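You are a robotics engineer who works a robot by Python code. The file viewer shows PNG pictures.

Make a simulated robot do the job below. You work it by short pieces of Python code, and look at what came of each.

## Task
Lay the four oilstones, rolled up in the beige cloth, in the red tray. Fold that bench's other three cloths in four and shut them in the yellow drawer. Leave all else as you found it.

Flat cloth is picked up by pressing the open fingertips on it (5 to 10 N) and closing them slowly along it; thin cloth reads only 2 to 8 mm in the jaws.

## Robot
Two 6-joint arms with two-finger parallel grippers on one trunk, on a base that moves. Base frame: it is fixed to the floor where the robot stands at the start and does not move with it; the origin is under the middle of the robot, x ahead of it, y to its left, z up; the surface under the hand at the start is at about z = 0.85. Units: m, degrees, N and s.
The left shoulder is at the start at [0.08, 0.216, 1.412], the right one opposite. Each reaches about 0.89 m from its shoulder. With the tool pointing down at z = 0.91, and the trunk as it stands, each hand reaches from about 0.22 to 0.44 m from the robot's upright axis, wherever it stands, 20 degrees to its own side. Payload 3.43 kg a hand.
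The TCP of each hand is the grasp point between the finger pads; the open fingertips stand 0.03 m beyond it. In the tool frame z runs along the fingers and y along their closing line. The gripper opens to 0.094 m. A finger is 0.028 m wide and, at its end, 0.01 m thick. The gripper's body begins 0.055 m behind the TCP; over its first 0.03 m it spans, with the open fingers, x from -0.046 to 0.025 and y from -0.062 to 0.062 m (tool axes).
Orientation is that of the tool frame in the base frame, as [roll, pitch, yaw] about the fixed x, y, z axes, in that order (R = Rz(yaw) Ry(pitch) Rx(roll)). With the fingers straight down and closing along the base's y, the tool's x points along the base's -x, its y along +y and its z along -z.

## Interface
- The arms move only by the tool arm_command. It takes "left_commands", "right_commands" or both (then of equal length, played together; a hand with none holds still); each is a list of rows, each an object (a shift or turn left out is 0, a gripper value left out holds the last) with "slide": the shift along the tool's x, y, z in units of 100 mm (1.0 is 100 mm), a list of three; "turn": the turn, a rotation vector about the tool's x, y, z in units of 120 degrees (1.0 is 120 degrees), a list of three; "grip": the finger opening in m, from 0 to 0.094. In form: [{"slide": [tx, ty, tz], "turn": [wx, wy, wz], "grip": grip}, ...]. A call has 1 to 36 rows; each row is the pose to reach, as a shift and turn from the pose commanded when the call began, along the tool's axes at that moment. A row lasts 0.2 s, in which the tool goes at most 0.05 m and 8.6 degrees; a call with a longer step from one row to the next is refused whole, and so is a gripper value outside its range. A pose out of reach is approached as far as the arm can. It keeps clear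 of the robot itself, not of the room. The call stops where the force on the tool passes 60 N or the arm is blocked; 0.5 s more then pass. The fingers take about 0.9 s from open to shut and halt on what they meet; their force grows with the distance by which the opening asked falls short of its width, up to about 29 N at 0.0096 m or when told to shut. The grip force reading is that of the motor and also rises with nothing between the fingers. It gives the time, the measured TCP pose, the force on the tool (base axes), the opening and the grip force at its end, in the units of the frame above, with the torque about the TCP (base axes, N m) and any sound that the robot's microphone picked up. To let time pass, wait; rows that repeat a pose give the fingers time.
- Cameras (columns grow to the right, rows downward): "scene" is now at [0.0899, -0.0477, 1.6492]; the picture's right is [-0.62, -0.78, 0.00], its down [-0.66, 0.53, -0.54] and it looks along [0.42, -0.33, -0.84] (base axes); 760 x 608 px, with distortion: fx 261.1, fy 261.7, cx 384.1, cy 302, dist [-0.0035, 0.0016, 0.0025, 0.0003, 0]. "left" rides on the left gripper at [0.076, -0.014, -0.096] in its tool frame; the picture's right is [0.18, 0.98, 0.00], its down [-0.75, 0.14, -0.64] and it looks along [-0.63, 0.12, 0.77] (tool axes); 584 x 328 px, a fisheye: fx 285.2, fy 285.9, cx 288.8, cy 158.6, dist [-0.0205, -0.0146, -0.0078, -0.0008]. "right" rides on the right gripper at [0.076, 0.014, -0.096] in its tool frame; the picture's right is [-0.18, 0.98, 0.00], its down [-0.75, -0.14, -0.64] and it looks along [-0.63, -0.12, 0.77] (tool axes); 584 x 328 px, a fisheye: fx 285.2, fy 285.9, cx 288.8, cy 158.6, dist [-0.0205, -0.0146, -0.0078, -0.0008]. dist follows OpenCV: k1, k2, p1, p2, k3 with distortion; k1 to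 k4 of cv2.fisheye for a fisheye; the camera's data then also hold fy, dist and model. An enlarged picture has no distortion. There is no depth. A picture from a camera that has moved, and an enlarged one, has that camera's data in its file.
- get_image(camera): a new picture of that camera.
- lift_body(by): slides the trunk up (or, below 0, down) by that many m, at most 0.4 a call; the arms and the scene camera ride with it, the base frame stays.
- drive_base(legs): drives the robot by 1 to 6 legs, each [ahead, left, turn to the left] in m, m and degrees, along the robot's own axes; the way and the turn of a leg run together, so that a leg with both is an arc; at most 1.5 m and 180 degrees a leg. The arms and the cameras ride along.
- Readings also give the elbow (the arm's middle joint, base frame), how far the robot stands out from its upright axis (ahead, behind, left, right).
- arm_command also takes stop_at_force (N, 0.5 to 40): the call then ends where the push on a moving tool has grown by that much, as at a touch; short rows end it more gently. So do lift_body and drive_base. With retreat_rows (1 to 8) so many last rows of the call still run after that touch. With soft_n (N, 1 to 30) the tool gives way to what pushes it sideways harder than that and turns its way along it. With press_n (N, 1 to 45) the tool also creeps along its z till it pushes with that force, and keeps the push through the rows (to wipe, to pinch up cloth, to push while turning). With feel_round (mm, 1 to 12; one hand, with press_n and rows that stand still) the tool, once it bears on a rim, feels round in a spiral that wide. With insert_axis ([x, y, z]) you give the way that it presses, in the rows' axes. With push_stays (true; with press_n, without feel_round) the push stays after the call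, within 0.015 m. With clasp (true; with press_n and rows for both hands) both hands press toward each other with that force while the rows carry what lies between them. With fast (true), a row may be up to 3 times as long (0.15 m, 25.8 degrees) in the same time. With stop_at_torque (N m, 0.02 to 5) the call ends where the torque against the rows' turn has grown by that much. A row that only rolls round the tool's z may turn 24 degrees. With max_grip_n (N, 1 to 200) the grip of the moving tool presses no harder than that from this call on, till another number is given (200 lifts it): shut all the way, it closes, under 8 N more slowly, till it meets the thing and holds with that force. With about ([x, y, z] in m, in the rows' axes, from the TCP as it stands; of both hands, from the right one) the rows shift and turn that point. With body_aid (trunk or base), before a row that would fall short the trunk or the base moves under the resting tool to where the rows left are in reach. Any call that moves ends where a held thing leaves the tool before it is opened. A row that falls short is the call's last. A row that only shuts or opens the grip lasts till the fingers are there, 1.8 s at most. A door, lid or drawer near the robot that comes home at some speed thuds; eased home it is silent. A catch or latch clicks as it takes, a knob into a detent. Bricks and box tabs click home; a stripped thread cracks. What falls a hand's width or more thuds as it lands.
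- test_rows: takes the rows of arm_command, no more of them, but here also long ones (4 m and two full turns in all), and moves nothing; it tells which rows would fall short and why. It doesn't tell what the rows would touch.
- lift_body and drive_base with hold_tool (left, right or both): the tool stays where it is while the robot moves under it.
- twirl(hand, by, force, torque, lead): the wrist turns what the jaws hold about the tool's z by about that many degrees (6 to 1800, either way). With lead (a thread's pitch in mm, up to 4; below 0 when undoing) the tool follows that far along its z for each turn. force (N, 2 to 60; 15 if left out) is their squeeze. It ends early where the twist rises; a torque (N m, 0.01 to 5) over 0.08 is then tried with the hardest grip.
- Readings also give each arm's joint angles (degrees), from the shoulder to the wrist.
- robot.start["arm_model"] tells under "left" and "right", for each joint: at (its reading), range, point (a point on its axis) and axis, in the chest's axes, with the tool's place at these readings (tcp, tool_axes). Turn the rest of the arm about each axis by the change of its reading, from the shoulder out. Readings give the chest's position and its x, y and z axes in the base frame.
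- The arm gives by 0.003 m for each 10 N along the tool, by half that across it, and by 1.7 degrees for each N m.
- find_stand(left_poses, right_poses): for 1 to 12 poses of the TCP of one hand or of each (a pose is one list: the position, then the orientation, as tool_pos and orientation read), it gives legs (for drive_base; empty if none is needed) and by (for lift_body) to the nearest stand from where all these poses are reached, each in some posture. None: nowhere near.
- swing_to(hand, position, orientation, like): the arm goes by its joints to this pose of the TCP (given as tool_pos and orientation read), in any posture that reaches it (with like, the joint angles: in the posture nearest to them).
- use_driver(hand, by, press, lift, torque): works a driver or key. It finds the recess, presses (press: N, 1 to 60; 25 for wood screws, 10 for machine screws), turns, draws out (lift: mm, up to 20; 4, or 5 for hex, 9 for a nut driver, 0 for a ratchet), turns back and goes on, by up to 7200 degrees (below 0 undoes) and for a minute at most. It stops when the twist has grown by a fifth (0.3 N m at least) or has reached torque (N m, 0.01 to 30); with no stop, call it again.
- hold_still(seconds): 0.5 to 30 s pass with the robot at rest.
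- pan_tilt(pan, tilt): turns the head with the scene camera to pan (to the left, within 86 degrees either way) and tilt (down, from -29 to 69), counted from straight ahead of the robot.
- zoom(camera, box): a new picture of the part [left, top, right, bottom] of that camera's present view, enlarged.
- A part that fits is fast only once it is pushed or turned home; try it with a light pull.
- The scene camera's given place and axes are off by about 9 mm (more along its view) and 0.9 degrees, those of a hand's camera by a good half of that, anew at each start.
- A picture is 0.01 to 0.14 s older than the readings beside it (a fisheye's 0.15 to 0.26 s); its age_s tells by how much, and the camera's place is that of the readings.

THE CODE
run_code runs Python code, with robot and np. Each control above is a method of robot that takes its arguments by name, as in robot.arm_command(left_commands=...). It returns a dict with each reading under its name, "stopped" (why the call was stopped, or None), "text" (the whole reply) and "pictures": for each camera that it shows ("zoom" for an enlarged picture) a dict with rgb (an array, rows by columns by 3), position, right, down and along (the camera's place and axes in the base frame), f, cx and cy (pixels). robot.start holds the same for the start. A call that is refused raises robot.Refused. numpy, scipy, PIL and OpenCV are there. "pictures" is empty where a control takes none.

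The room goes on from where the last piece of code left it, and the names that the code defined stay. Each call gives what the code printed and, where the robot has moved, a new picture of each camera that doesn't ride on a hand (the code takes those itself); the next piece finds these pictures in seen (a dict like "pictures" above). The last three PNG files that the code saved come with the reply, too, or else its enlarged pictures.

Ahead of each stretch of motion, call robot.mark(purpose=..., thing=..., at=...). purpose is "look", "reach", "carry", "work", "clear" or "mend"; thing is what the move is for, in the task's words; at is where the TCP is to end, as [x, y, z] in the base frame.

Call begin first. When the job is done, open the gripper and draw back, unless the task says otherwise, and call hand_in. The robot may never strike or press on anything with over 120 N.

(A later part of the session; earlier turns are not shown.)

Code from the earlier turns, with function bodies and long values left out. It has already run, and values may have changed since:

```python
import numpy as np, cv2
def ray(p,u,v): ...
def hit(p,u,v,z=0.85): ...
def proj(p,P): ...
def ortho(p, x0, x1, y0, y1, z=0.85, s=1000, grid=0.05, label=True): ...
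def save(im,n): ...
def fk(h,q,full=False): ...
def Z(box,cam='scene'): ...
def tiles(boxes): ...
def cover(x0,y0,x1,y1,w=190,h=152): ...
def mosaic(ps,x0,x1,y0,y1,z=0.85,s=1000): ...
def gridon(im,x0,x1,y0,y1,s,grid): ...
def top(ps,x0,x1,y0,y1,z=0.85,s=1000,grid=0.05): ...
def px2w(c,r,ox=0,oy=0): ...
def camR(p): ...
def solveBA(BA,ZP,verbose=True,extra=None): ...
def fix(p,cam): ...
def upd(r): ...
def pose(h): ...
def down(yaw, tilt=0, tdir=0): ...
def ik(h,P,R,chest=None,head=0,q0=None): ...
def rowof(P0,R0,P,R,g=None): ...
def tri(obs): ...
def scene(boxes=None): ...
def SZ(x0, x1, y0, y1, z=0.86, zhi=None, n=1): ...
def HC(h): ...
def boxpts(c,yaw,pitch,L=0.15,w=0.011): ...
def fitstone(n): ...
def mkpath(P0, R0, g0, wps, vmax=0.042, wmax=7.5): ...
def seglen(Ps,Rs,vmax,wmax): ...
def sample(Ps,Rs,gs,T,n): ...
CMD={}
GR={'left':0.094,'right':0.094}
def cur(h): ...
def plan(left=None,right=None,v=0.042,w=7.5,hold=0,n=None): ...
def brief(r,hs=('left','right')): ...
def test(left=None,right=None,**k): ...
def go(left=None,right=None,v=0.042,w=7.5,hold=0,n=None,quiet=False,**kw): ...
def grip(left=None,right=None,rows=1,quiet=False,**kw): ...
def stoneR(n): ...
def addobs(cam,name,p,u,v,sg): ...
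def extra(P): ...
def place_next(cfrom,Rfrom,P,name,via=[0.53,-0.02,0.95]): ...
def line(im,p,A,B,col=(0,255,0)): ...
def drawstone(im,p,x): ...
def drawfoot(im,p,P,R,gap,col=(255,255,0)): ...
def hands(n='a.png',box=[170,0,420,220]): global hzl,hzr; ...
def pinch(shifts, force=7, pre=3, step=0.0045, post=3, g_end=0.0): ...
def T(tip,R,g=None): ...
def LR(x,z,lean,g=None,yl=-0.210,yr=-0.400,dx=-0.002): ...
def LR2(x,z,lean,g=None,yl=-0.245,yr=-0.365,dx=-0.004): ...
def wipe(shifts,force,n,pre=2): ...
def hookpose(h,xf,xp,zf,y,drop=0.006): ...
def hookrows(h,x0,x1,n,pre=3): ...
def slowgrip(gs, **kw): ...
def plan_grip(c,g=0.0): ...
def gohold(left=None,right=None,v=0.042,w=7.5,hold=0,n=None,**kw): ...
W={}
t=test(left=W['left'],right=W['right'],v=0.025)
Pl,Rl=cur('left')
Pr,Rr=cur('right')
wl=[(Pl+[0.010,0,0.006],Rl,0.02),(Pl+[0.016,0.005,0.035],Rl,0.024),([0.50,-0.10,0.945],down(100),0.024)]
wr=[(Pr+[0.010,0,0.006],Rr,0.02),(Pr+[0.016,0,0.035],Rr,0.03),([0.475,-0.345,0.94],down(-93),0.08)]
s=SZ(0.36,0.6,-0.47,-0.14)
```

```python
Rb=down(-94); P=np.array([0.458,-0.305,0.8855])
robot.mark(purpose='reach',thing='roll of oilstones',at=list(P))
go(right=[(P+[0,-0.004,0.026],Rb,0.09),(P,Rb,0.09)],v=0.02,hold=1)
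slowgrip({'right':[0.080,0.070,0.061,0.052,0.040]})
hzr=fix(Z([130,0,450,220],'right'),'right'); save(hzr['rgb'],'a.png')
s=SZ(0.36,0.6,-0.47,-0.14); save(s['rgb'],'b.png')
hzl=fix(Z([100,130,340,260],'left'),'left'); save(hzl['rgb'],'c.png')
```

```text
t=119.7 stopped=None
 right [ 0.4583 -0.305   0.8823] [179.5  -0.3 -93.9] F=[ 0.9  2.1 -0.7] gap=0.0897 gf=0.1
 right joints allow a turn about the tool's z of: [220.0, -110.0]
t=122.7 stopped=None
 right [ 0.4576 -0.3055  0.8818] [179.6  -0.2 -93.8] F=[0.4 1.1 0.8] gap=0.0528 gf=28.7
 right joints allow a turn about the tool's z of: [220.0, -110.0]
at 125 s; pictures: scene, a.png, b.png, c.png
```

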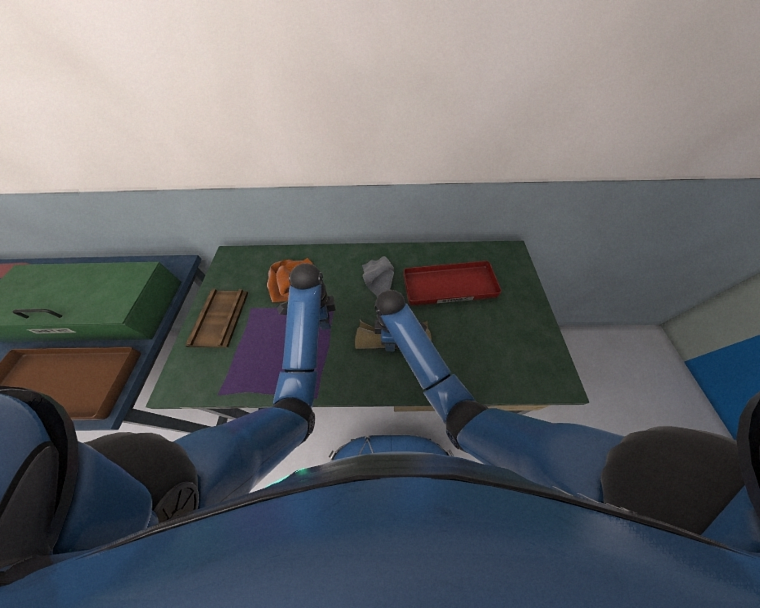

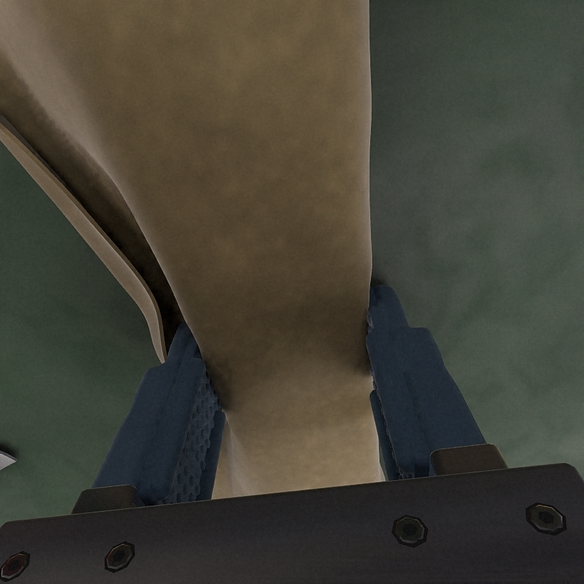

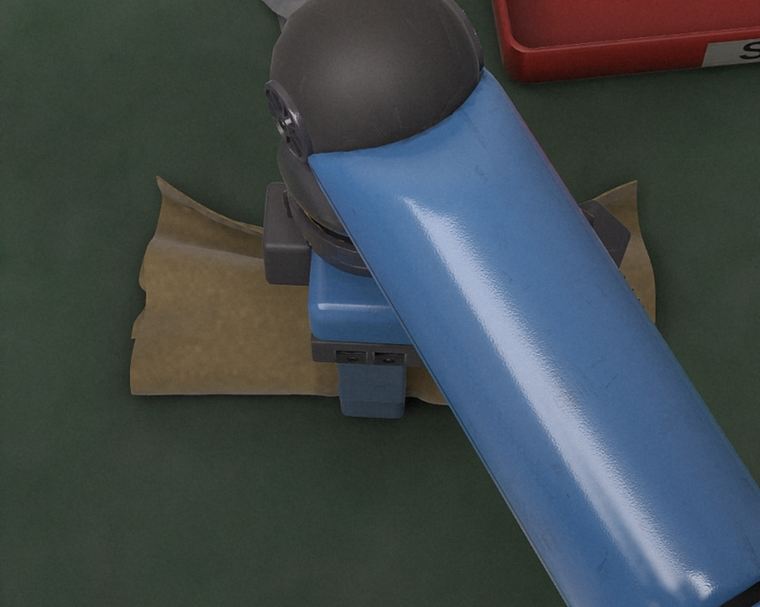

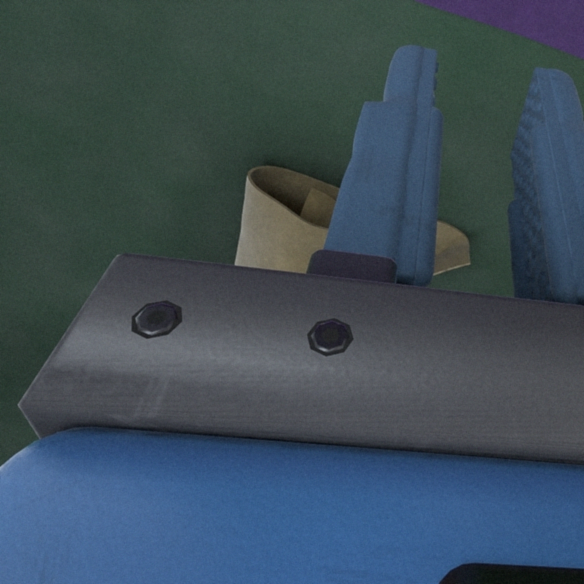

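```python
P0,R0=pose('right'); CMD.pop('right',None)
robot.mark(purpose='carry',thing='roll of oilstones',at=[0.70,-0.535,0.89])
go(right=[(P0+[0.002,0,0.025],Rb),(P0+[0.02,-0.01,0.068],Rb)],v=0.018,hold=2)
hzr=fix(Z([130,0,450,220],'right'),'right'); save(hzr['rgb'],'a.png')
s=SZ(0.38,0.6,-0.47,-0.14,z=0.88); save(s['rgb'],'b.png')
hzl=fix(Z([100,100,400,300],'left'),'left'); save(hzl['rgb'],'c.png')
```

```text
t=126.0 stopped=stopped in row 4 (right hand): the held thing left the tool; the commanded pose is now the measured one
 right [ 0.4661 -0.3083  0.9303] [-179.9    0.   -94.3] F=[1.1 2.2 0.1] gap=0.0399 gf=0.0
 right joints allow a turn about the tool's z of: [230.0, -110.0]
 stopped in row 4 (right hand): the held thing left the tool; the commanded pose is now the measured one
at 128 s; pictures: scene, a.png, b.png, c.png
```

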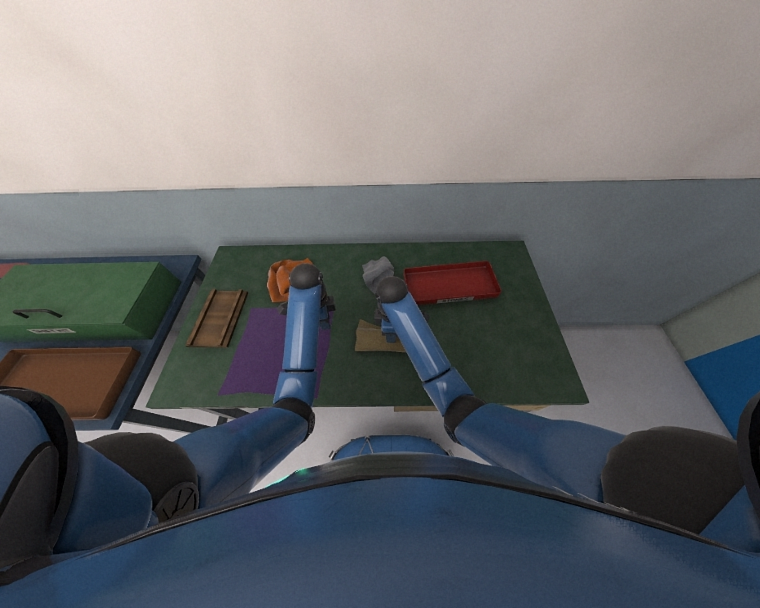

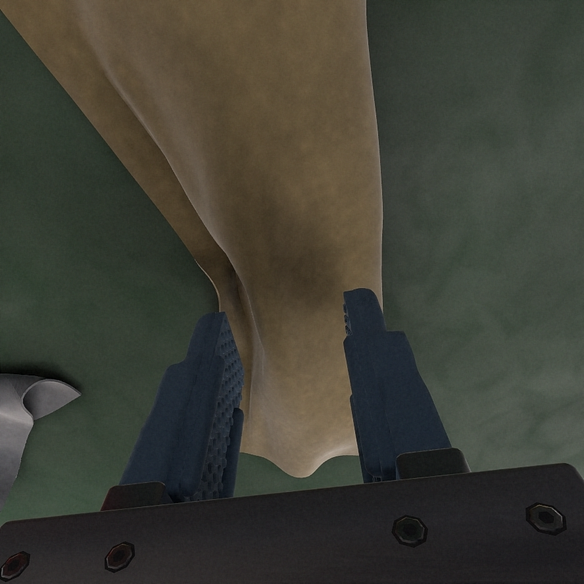

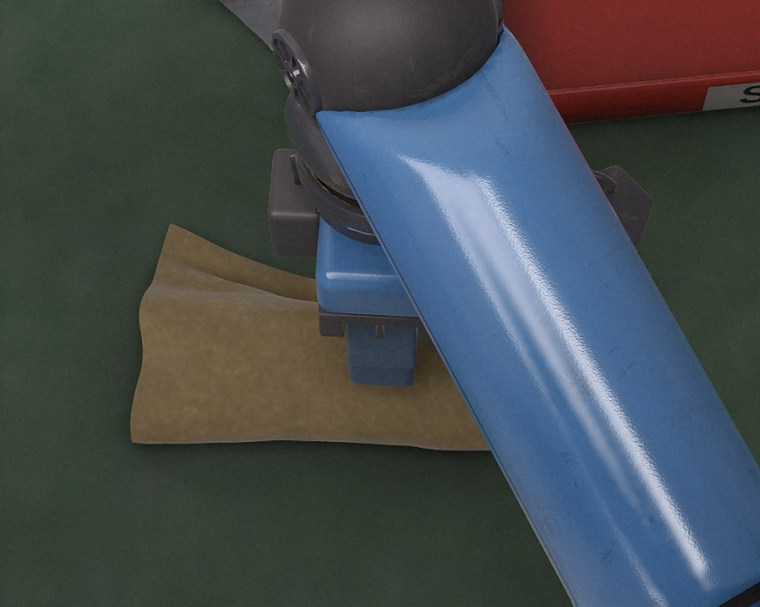

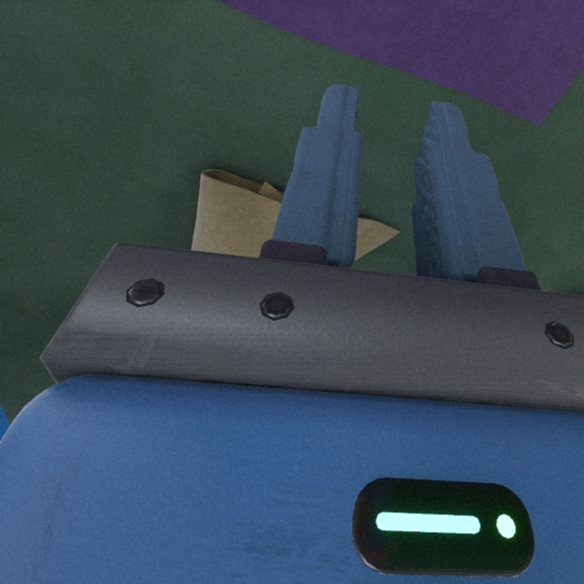

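```python
hr_=HC('right'); a=fix(Z([150,0,430,140],'right'),'right')
def enh(im,lo=1,hi=99.5):
    f=im.astype(np.float32); a,b=np.percentile(f,lo),np.percentile(f,hi); return np.clip((f-a)/(b-a)*255,0,255).astype(np.uint8)
save(enh(a['rgb']),'a.png')
s=SZ(0.40,0.55,-0.30,-0.17,z=0.86); save(enh(s['rgb']),'b.png')
save(enh(top([hr_,a,hzr],0.39,0.56,-0.46,-0.16,z=0.862,s=3500,grid=0.02)),'c.png')
```

```text
at 128 s; pictures: a.png, b.png, c.png
```

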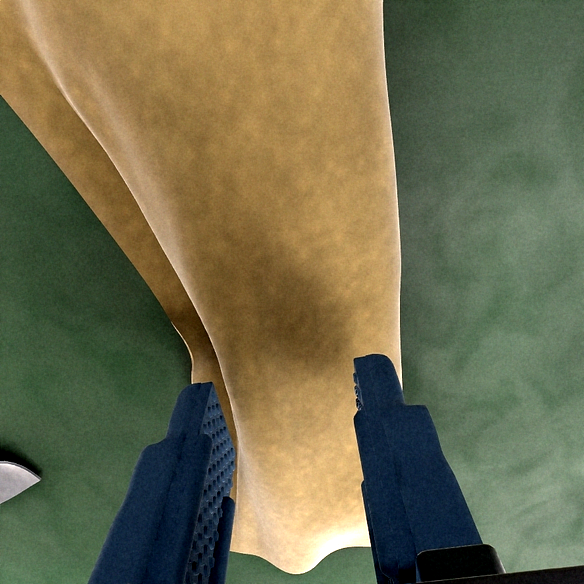

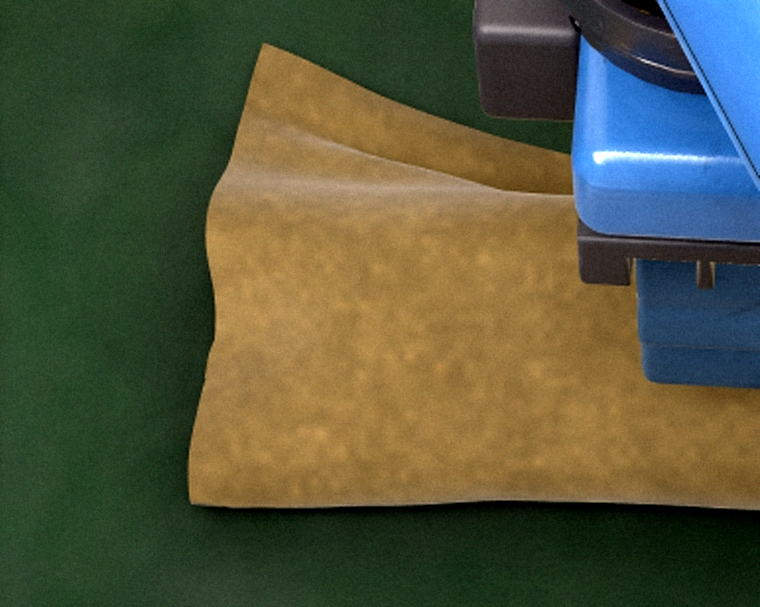

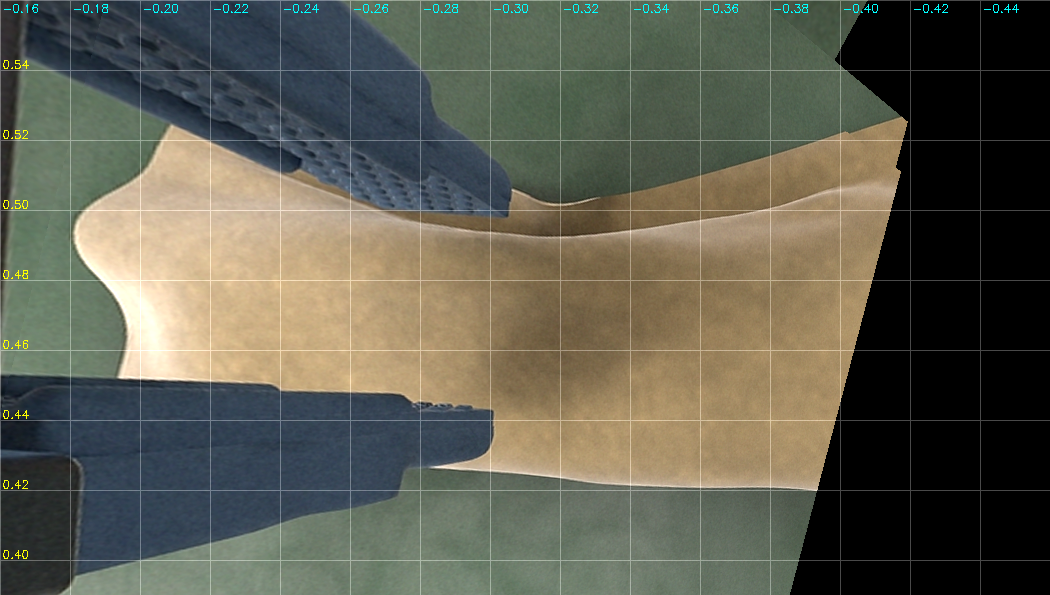

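```python
robot.mark(purpose='mend',thing='beige cloth',at=[0.53,-0.212,0.882])
CMD.clear(); GR['right']=0.04
go(left=[([0.527,-0.212,0.912],down(89),0.022)],right=[([0.523,-0.412,0.912],down(-91),0.022)],v=0.035,hold=2)
hands(box=[150,0,450,220])
save(enh(np.hstack([top(hzl,0.46,0.58,-0.27,-0.16,z=0.853,s=5000,grid=0.01),top(hzr,0.46,0.58,-0.47,-0.36,z=0.853,s=5000,grid=0.01)])),'b.png')
```

```text
t=130.1 stopped=None
 left [ 0.5268 -0.2118  0.9119] [-179.9    0.    89. ] F=[-1.8 -0.3 -0.9] gap=0.0236 gf=0.0
 right [ 0.5226 -0.4117  0.912 ] [-179.7   -0.1  -91. ] F=[ 1.3  1.8 -0.3] gap=0.0236 gf=0.1
 left joints allow a turn about the tool's z of: [90.0, -240.0]
 right joints allow a turn about the tool's z of: [240.0, -90.0]
at 130 s; pictures: scene, a.png, b.png
```

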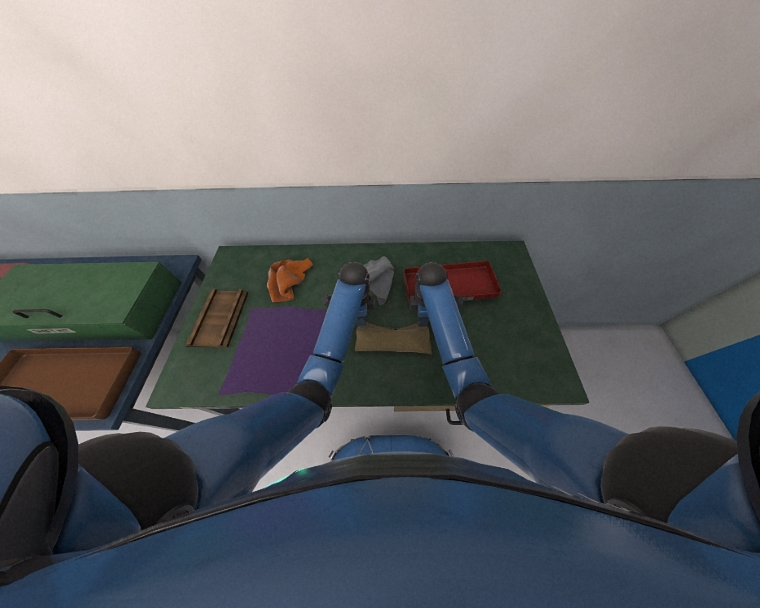

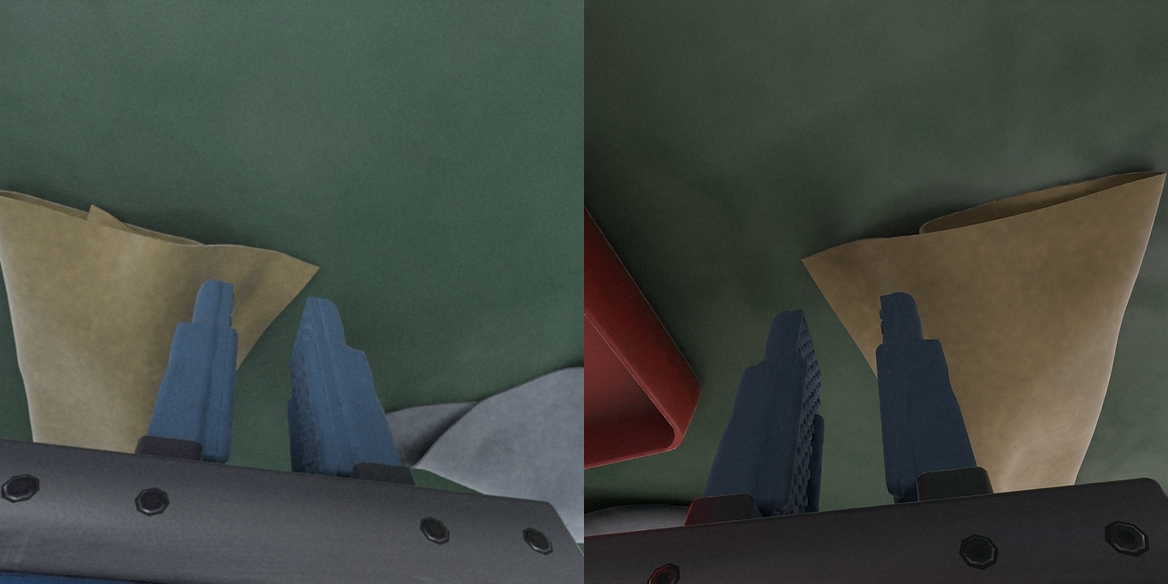

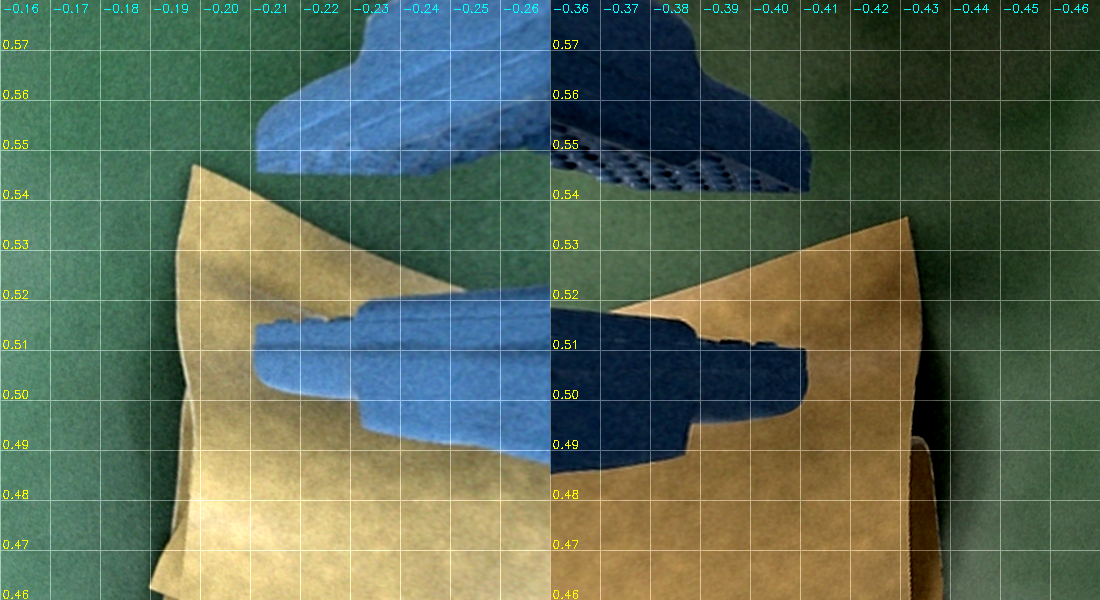

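```python
go(left=[([0.5265,-0.211,0.8845],down(89))],right=[([0.519,-0.416,0.8845],down(-91))],v=0.02,quiet=True)
GR['left']=GR['right']=0.0235
pinch({'left':[-0.004,0,0],'right':[-0.004,0,0]},force=6,pre=2)
hands(box=[150,0,450,220])
```

```text
t=137.0 stopped=None
 left [ 0.5223 -0.211   0.8818] [-179.9   -0.2   89.1] F=[-1.8 -0.8  6.3] gap=0.0000 gf=22.4
 right [ 0.5155 -0.4156  0.8815] [-179.6   -0.2  -91. ] F=[1.5 2.3 4.8] gap=0.0023 gf=29.0
 left joints allow a turn about the tool's z of: [90.0, -240.0]
 right joints allow a turn about the tool's z of: [240.0, -90.0]
at 137 s; pictures: scene, a.png
```

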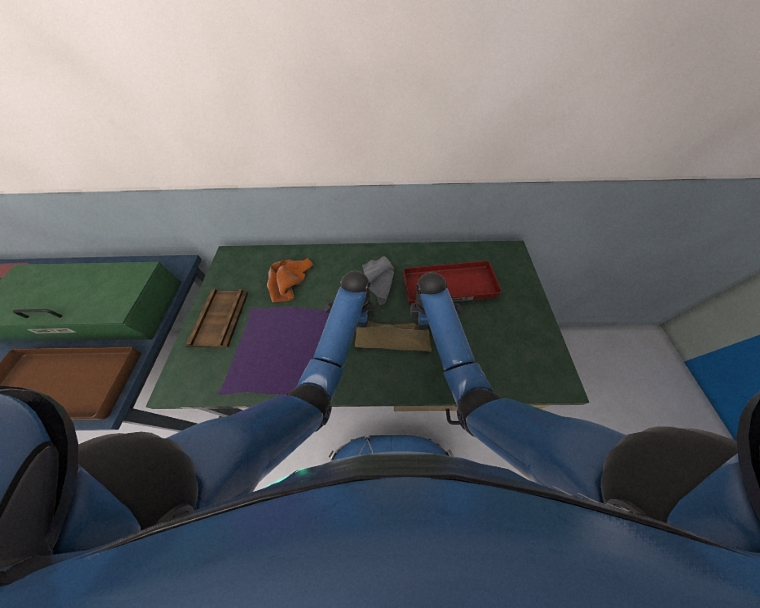

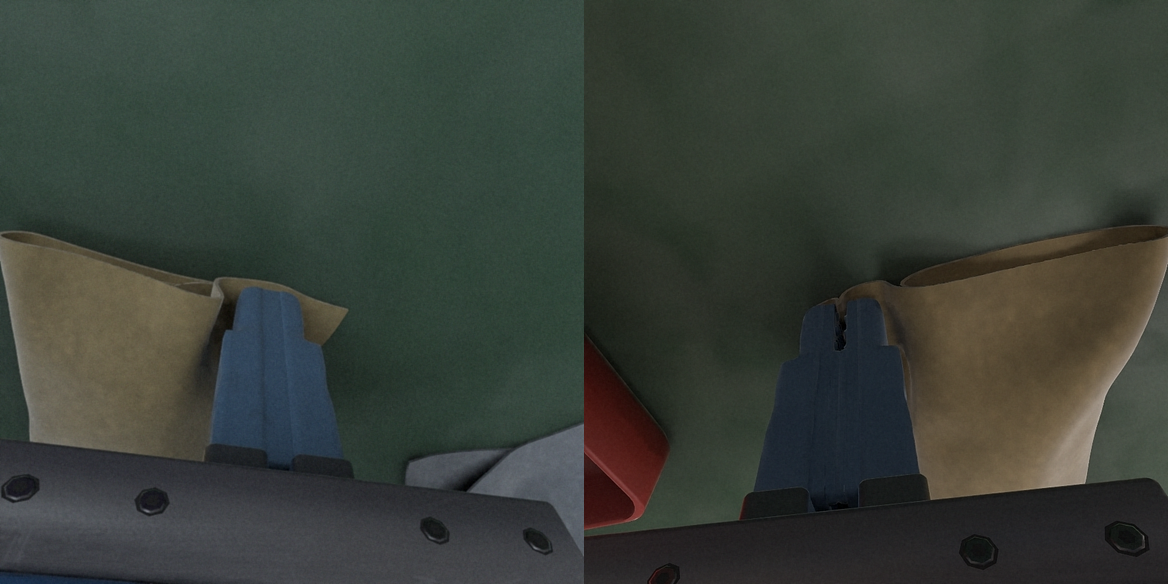

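```python
Pl,Rl=pose('left')
go(left=[(Pl+[0,0,0.006],Rl,0.0),(Pl+[0.004,-0.004,0.012],Rl,0.022)],n=4,hold=2)
hands(box=[150,0,450,220])
save(enh(top(hzl,0.46,0.58,-0.27,-0.16,z=0.853,s=5000,grid=0.01)),'b.png')
```

```text
t=138.3 stopped=None
 left [ 0.5256 -0.2154  0.8924] [-179.9   -0.3   89.2] F=[-0.9  1.1  1.6] gap=0.0220 gf=0.1
 left joints allow a turn about the tool's z of: [90.0, -240.0]
at 138 s; pictures: scene, a.png, b.png
```

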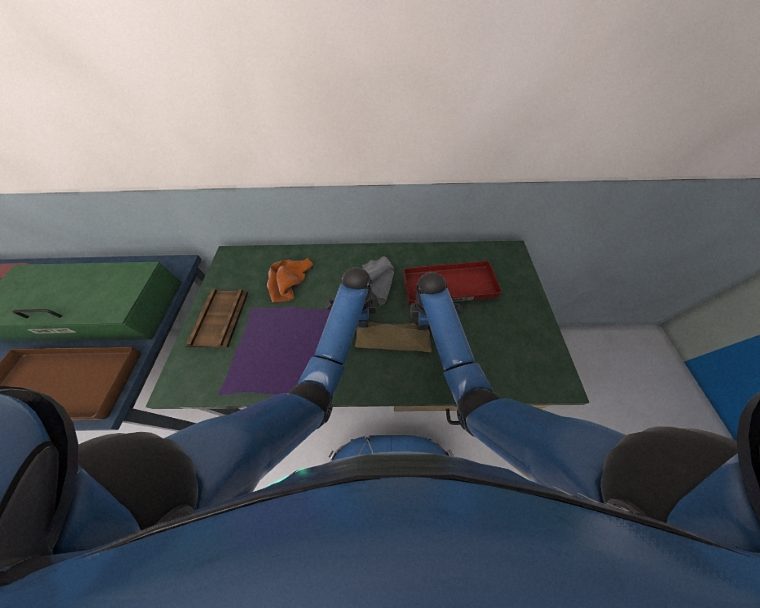

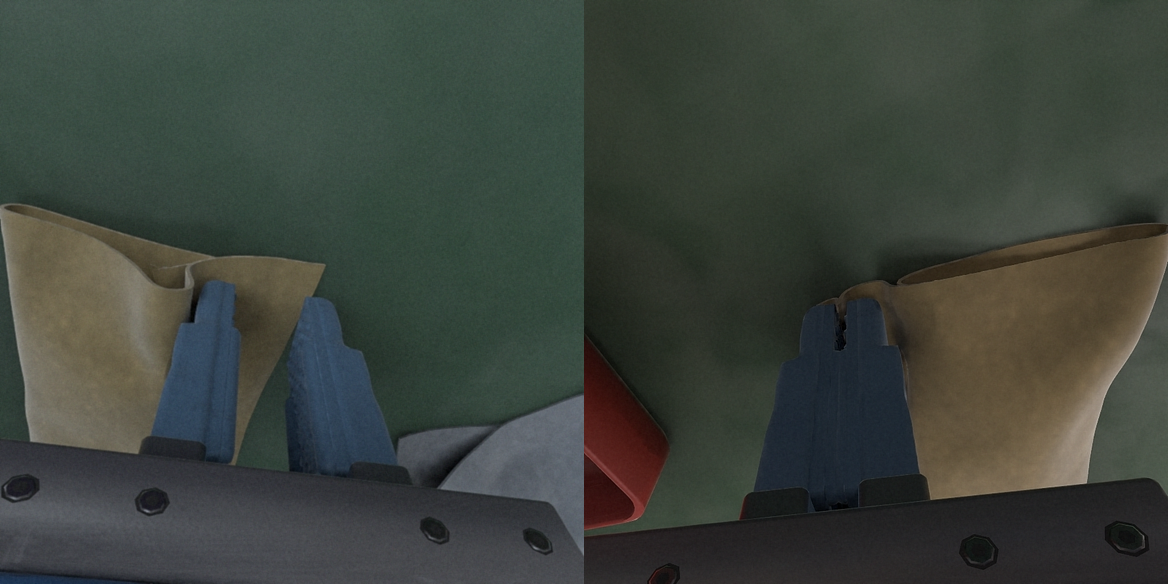

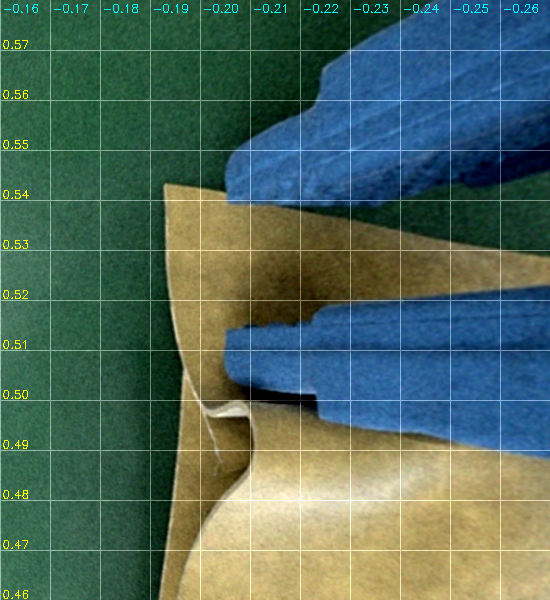

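```python
go(left=[([0.527,-0.209,0.884],down(87),0.019)],v=0.01,quiet=True)
GR['left']=0.019
pinch({'left':[0,0,0]},force=8,pre=2)
hands(box=[150,0,450,220])
```

```text
t=147.5 stopped=None
 left [ 0.5265 -0.2095  0.8821] [180.    0.1  86.7] F=[-0.8  0.3  8.7] gap=0.0000 gf=22.4
 left joints allow a turn about the tool's z of: [90.0, -250.0]
at 148 s; pictures: scene, a.png
```

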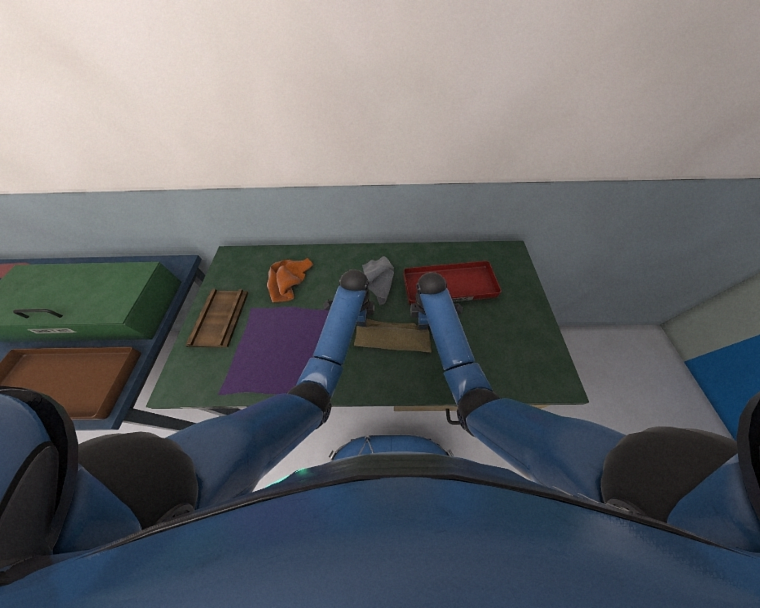

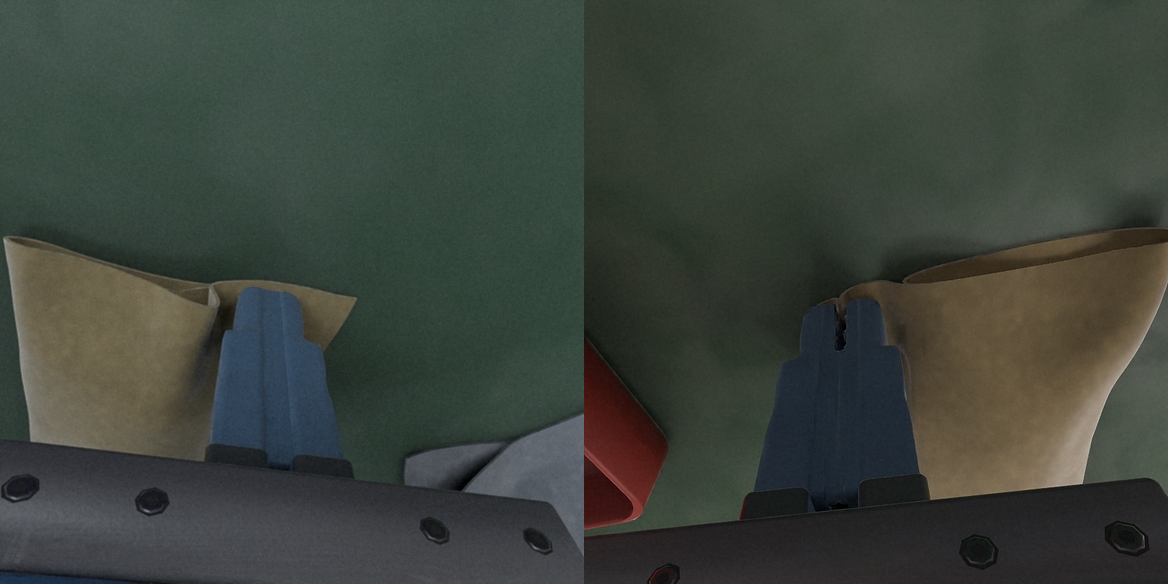

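```python
Pl,Rl=pose('left'); Rq=down(86,-2.5,0)
go(left=[(Pl+[0,0,0.005],Rl,0.0),T([0.528,-0.210,0.859],Rq,0.023)],n=3,hold=2)
hands(box=[150,0,450,220])
im=top(hzl,0.46,0.58,-0.27,-0.16,z=0.852,s=5000,grid=0.01)
save(enh(im),'b.png')
```

```text
t=148.6 stopped=None
 left [ 0.5291 -0.2093  0.8863] [-177.6    0.2   86.2] F=[-0.7  2.9 -1.2] gap=0.0232 gf=0.1
 left joints allow a turn about the tool's z of: [90.0, -250.0]
at 149 s; pictures: scene, a.png, b.png
```

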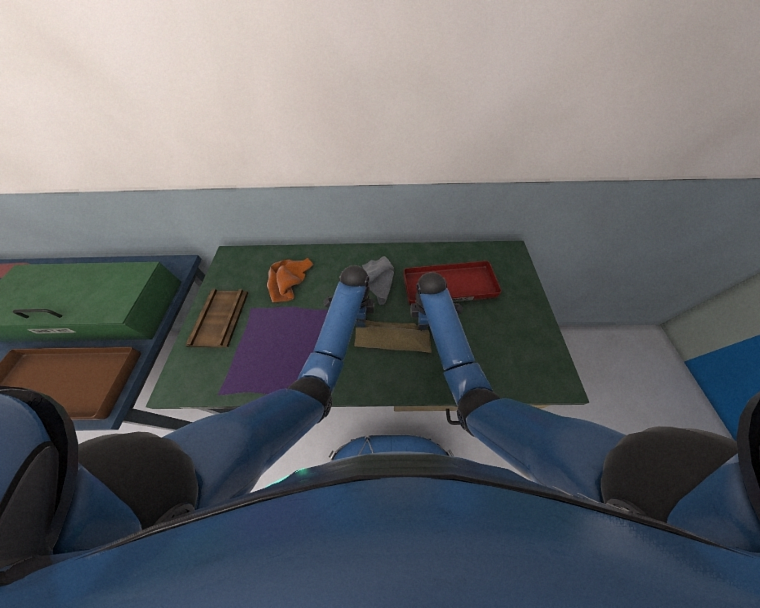

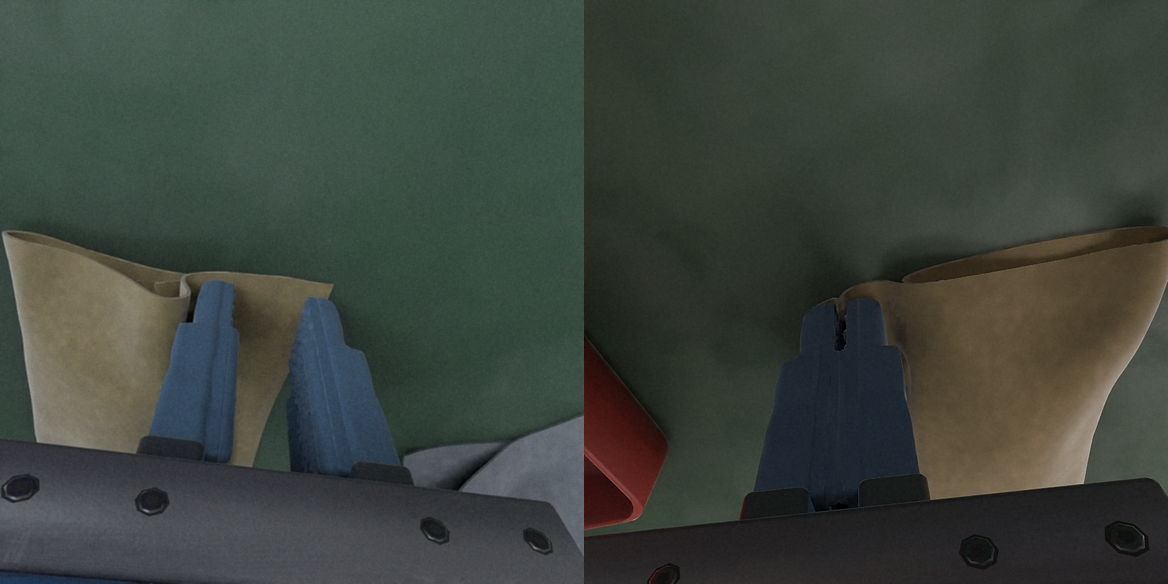

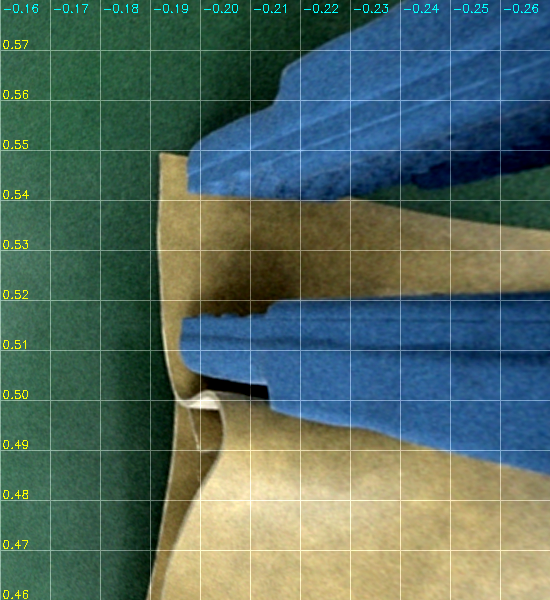

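```python
go(left=[T([0.526,-0.209,0.8545],Rq,0.023)],n=1,quiet=True)
pinch({'left':[-0.011,0,0]},force=7,pre=2,step=0.005)
hands(box=[150,0,450,220])
```

```text
t=152.4 stopped=None
 left [ 0.5169 -0.2086  0.8824] [-177.5    0.    85.9] F=[0.3 1.4 6. ] gap=0.0000 gf=22.5
 left joints allow a turn about the tool's z of: [90.0, -250.0]
at 152 s; pictures: scene, a.png
```

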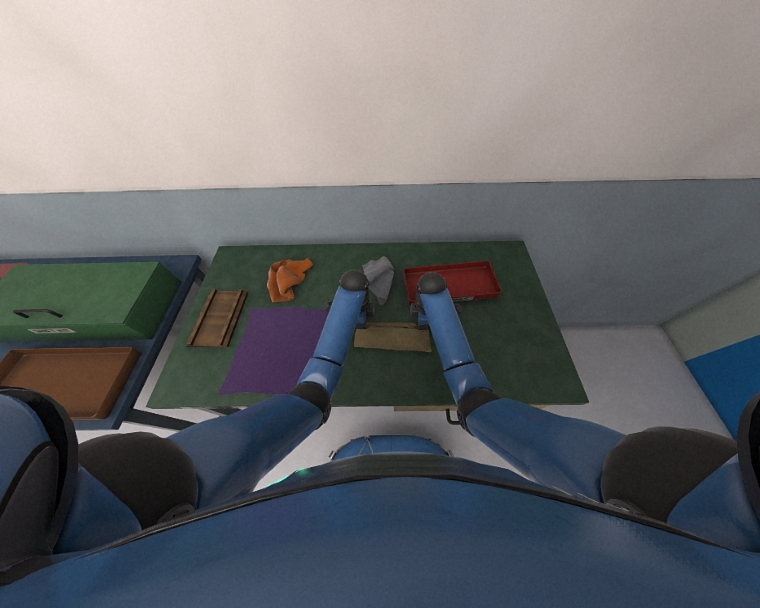

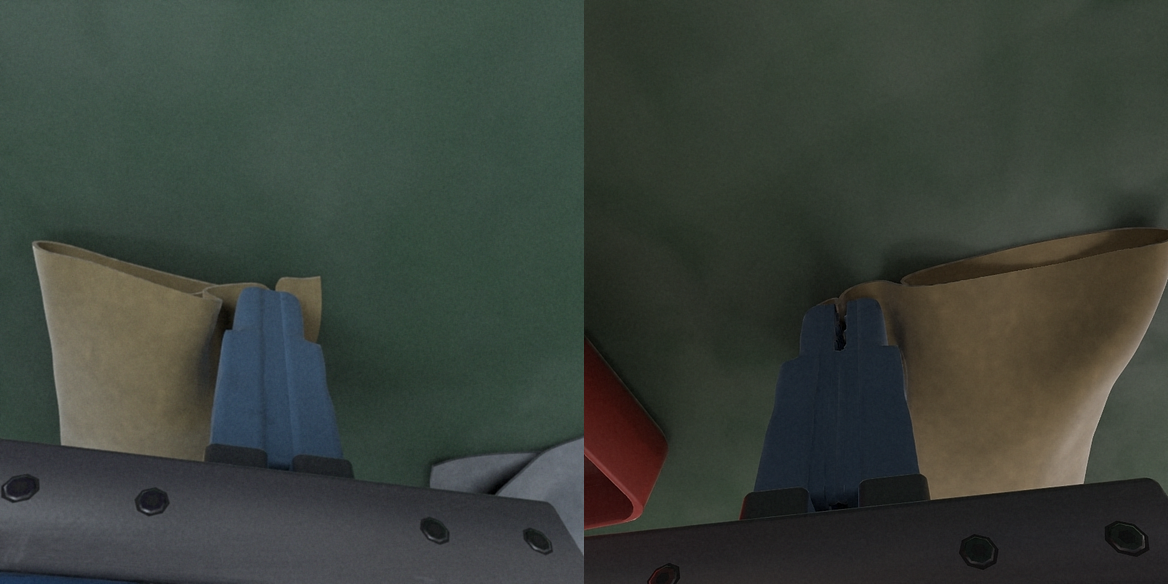

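```python
Pl,Rl=pose('left'); Pr,Rr=pose('right'); CMD.clear()
gohold(left=[(Pl+[-0.012,0,0.03],Rl)],right=[(Pr+[-0.012,0,0.03],Rr)],v=0.015)
hands(box=[150,0,450,220])
s=SZ(0.38,0.6,-0.47,-0.14,z=0.86); save(s['rgb'],'b.png')
```

```text
t=153.7 stopped=None
 left [ 0.5043 -0.2089  0.9088] [-177.4    0.    85.9] F=[-0.4  1.8 -1.8] gap=0.0000 gf=22.9
 right [ 0.5033 -0.4164  0.9087] [-179.8   -0.2  -91. ] F=[-0.5  1.5  0. ] gap=0.0023 gf=29.0
 left joints allow a turn about the tool's z of: [90.0, -250.0]
 right joints allow a turn about the tool's z of: [240.0, -90.0]
at 154 s; pictures: scene, a.png, b.png
```

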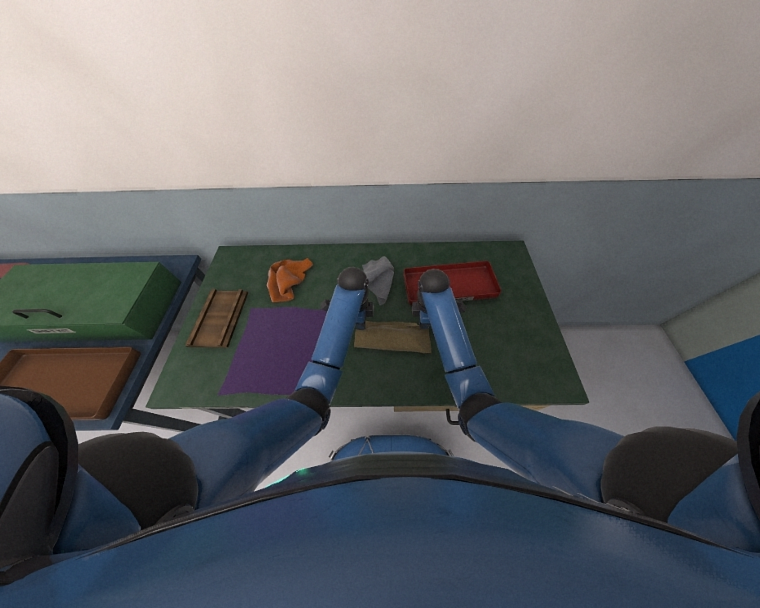

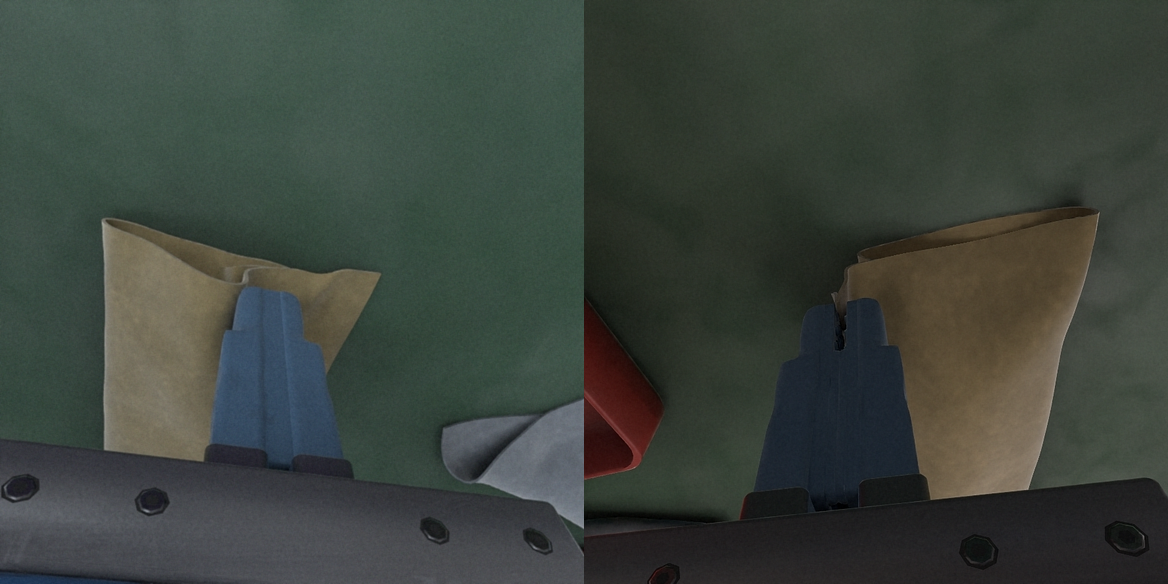

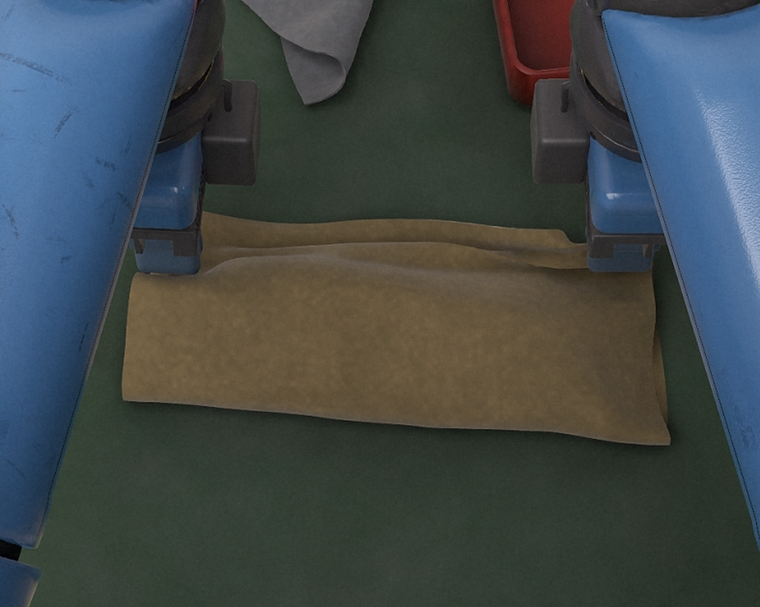

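```python
Rq=down(86,-3,0)
go(left=[T([0.5225,-0.208,0.866],Rq,0.032)],n=4,hold=2)
hands(box=[150,0,450,220])
save(enh(top(hzl,0.46,0.58,-0.27,-0.16,z=0.852,s=5000,grid=0.01)),'b.png')
```

```text
t=154.9 stopped=None
 left [ 0.5238 -0.2083  0.8921] [-177.2    0.4   86.2] F=[-1.6  2.4  1. ] gap=0.0315 gf=0.0
 left joints allow a turn about the tool's z of: [90.0, -250.0]
at 155 s; pictures: scene, a.png, b.png
```

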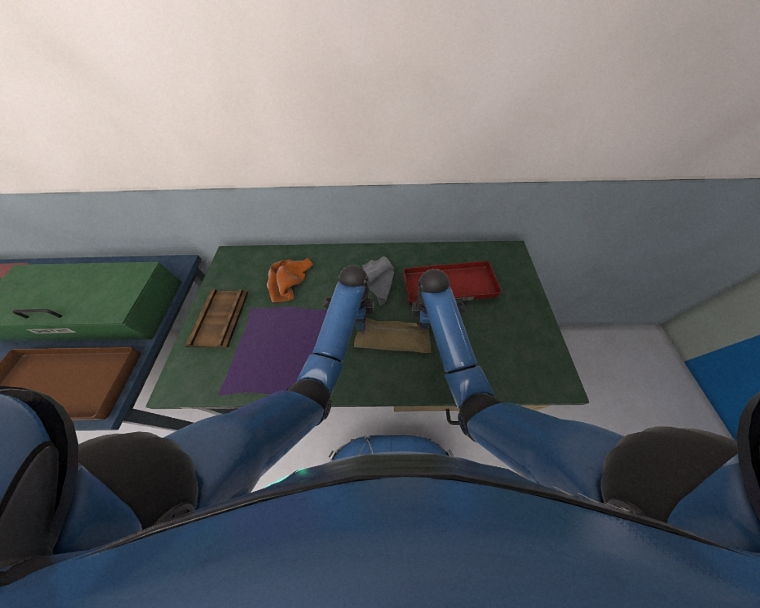

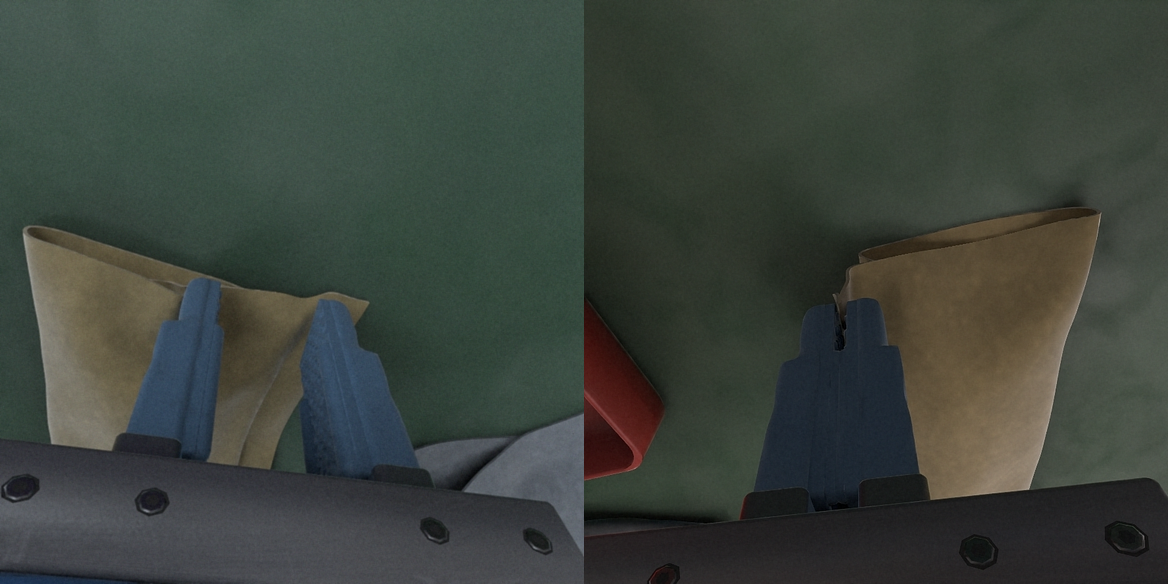

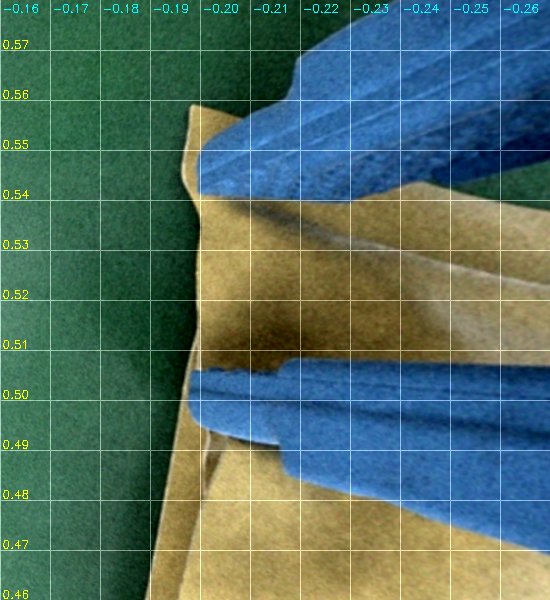

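```python
Rq=down(84,-1.5,0)
go(left=[T([0.530,-0.212,0.8555],Rq,0.032)],n=2,quiet=True)
pinch({'left':[-0.012,0,0]},force=6,pre=2,step=0.005)
hands(box=[150,0,450,220])
```

```text
t=159.4 stopped=None
 left [ 0.5189 -0.2124  0.883 ] [-178.9    0.1   84.3] F=[-0.3  1.1  6.7] gap=0.0027 gf=29.3
 left joints allow a turn about the tool's z of: [90.0, -250.0]
at 160 s; pictures: scene, a.png
```

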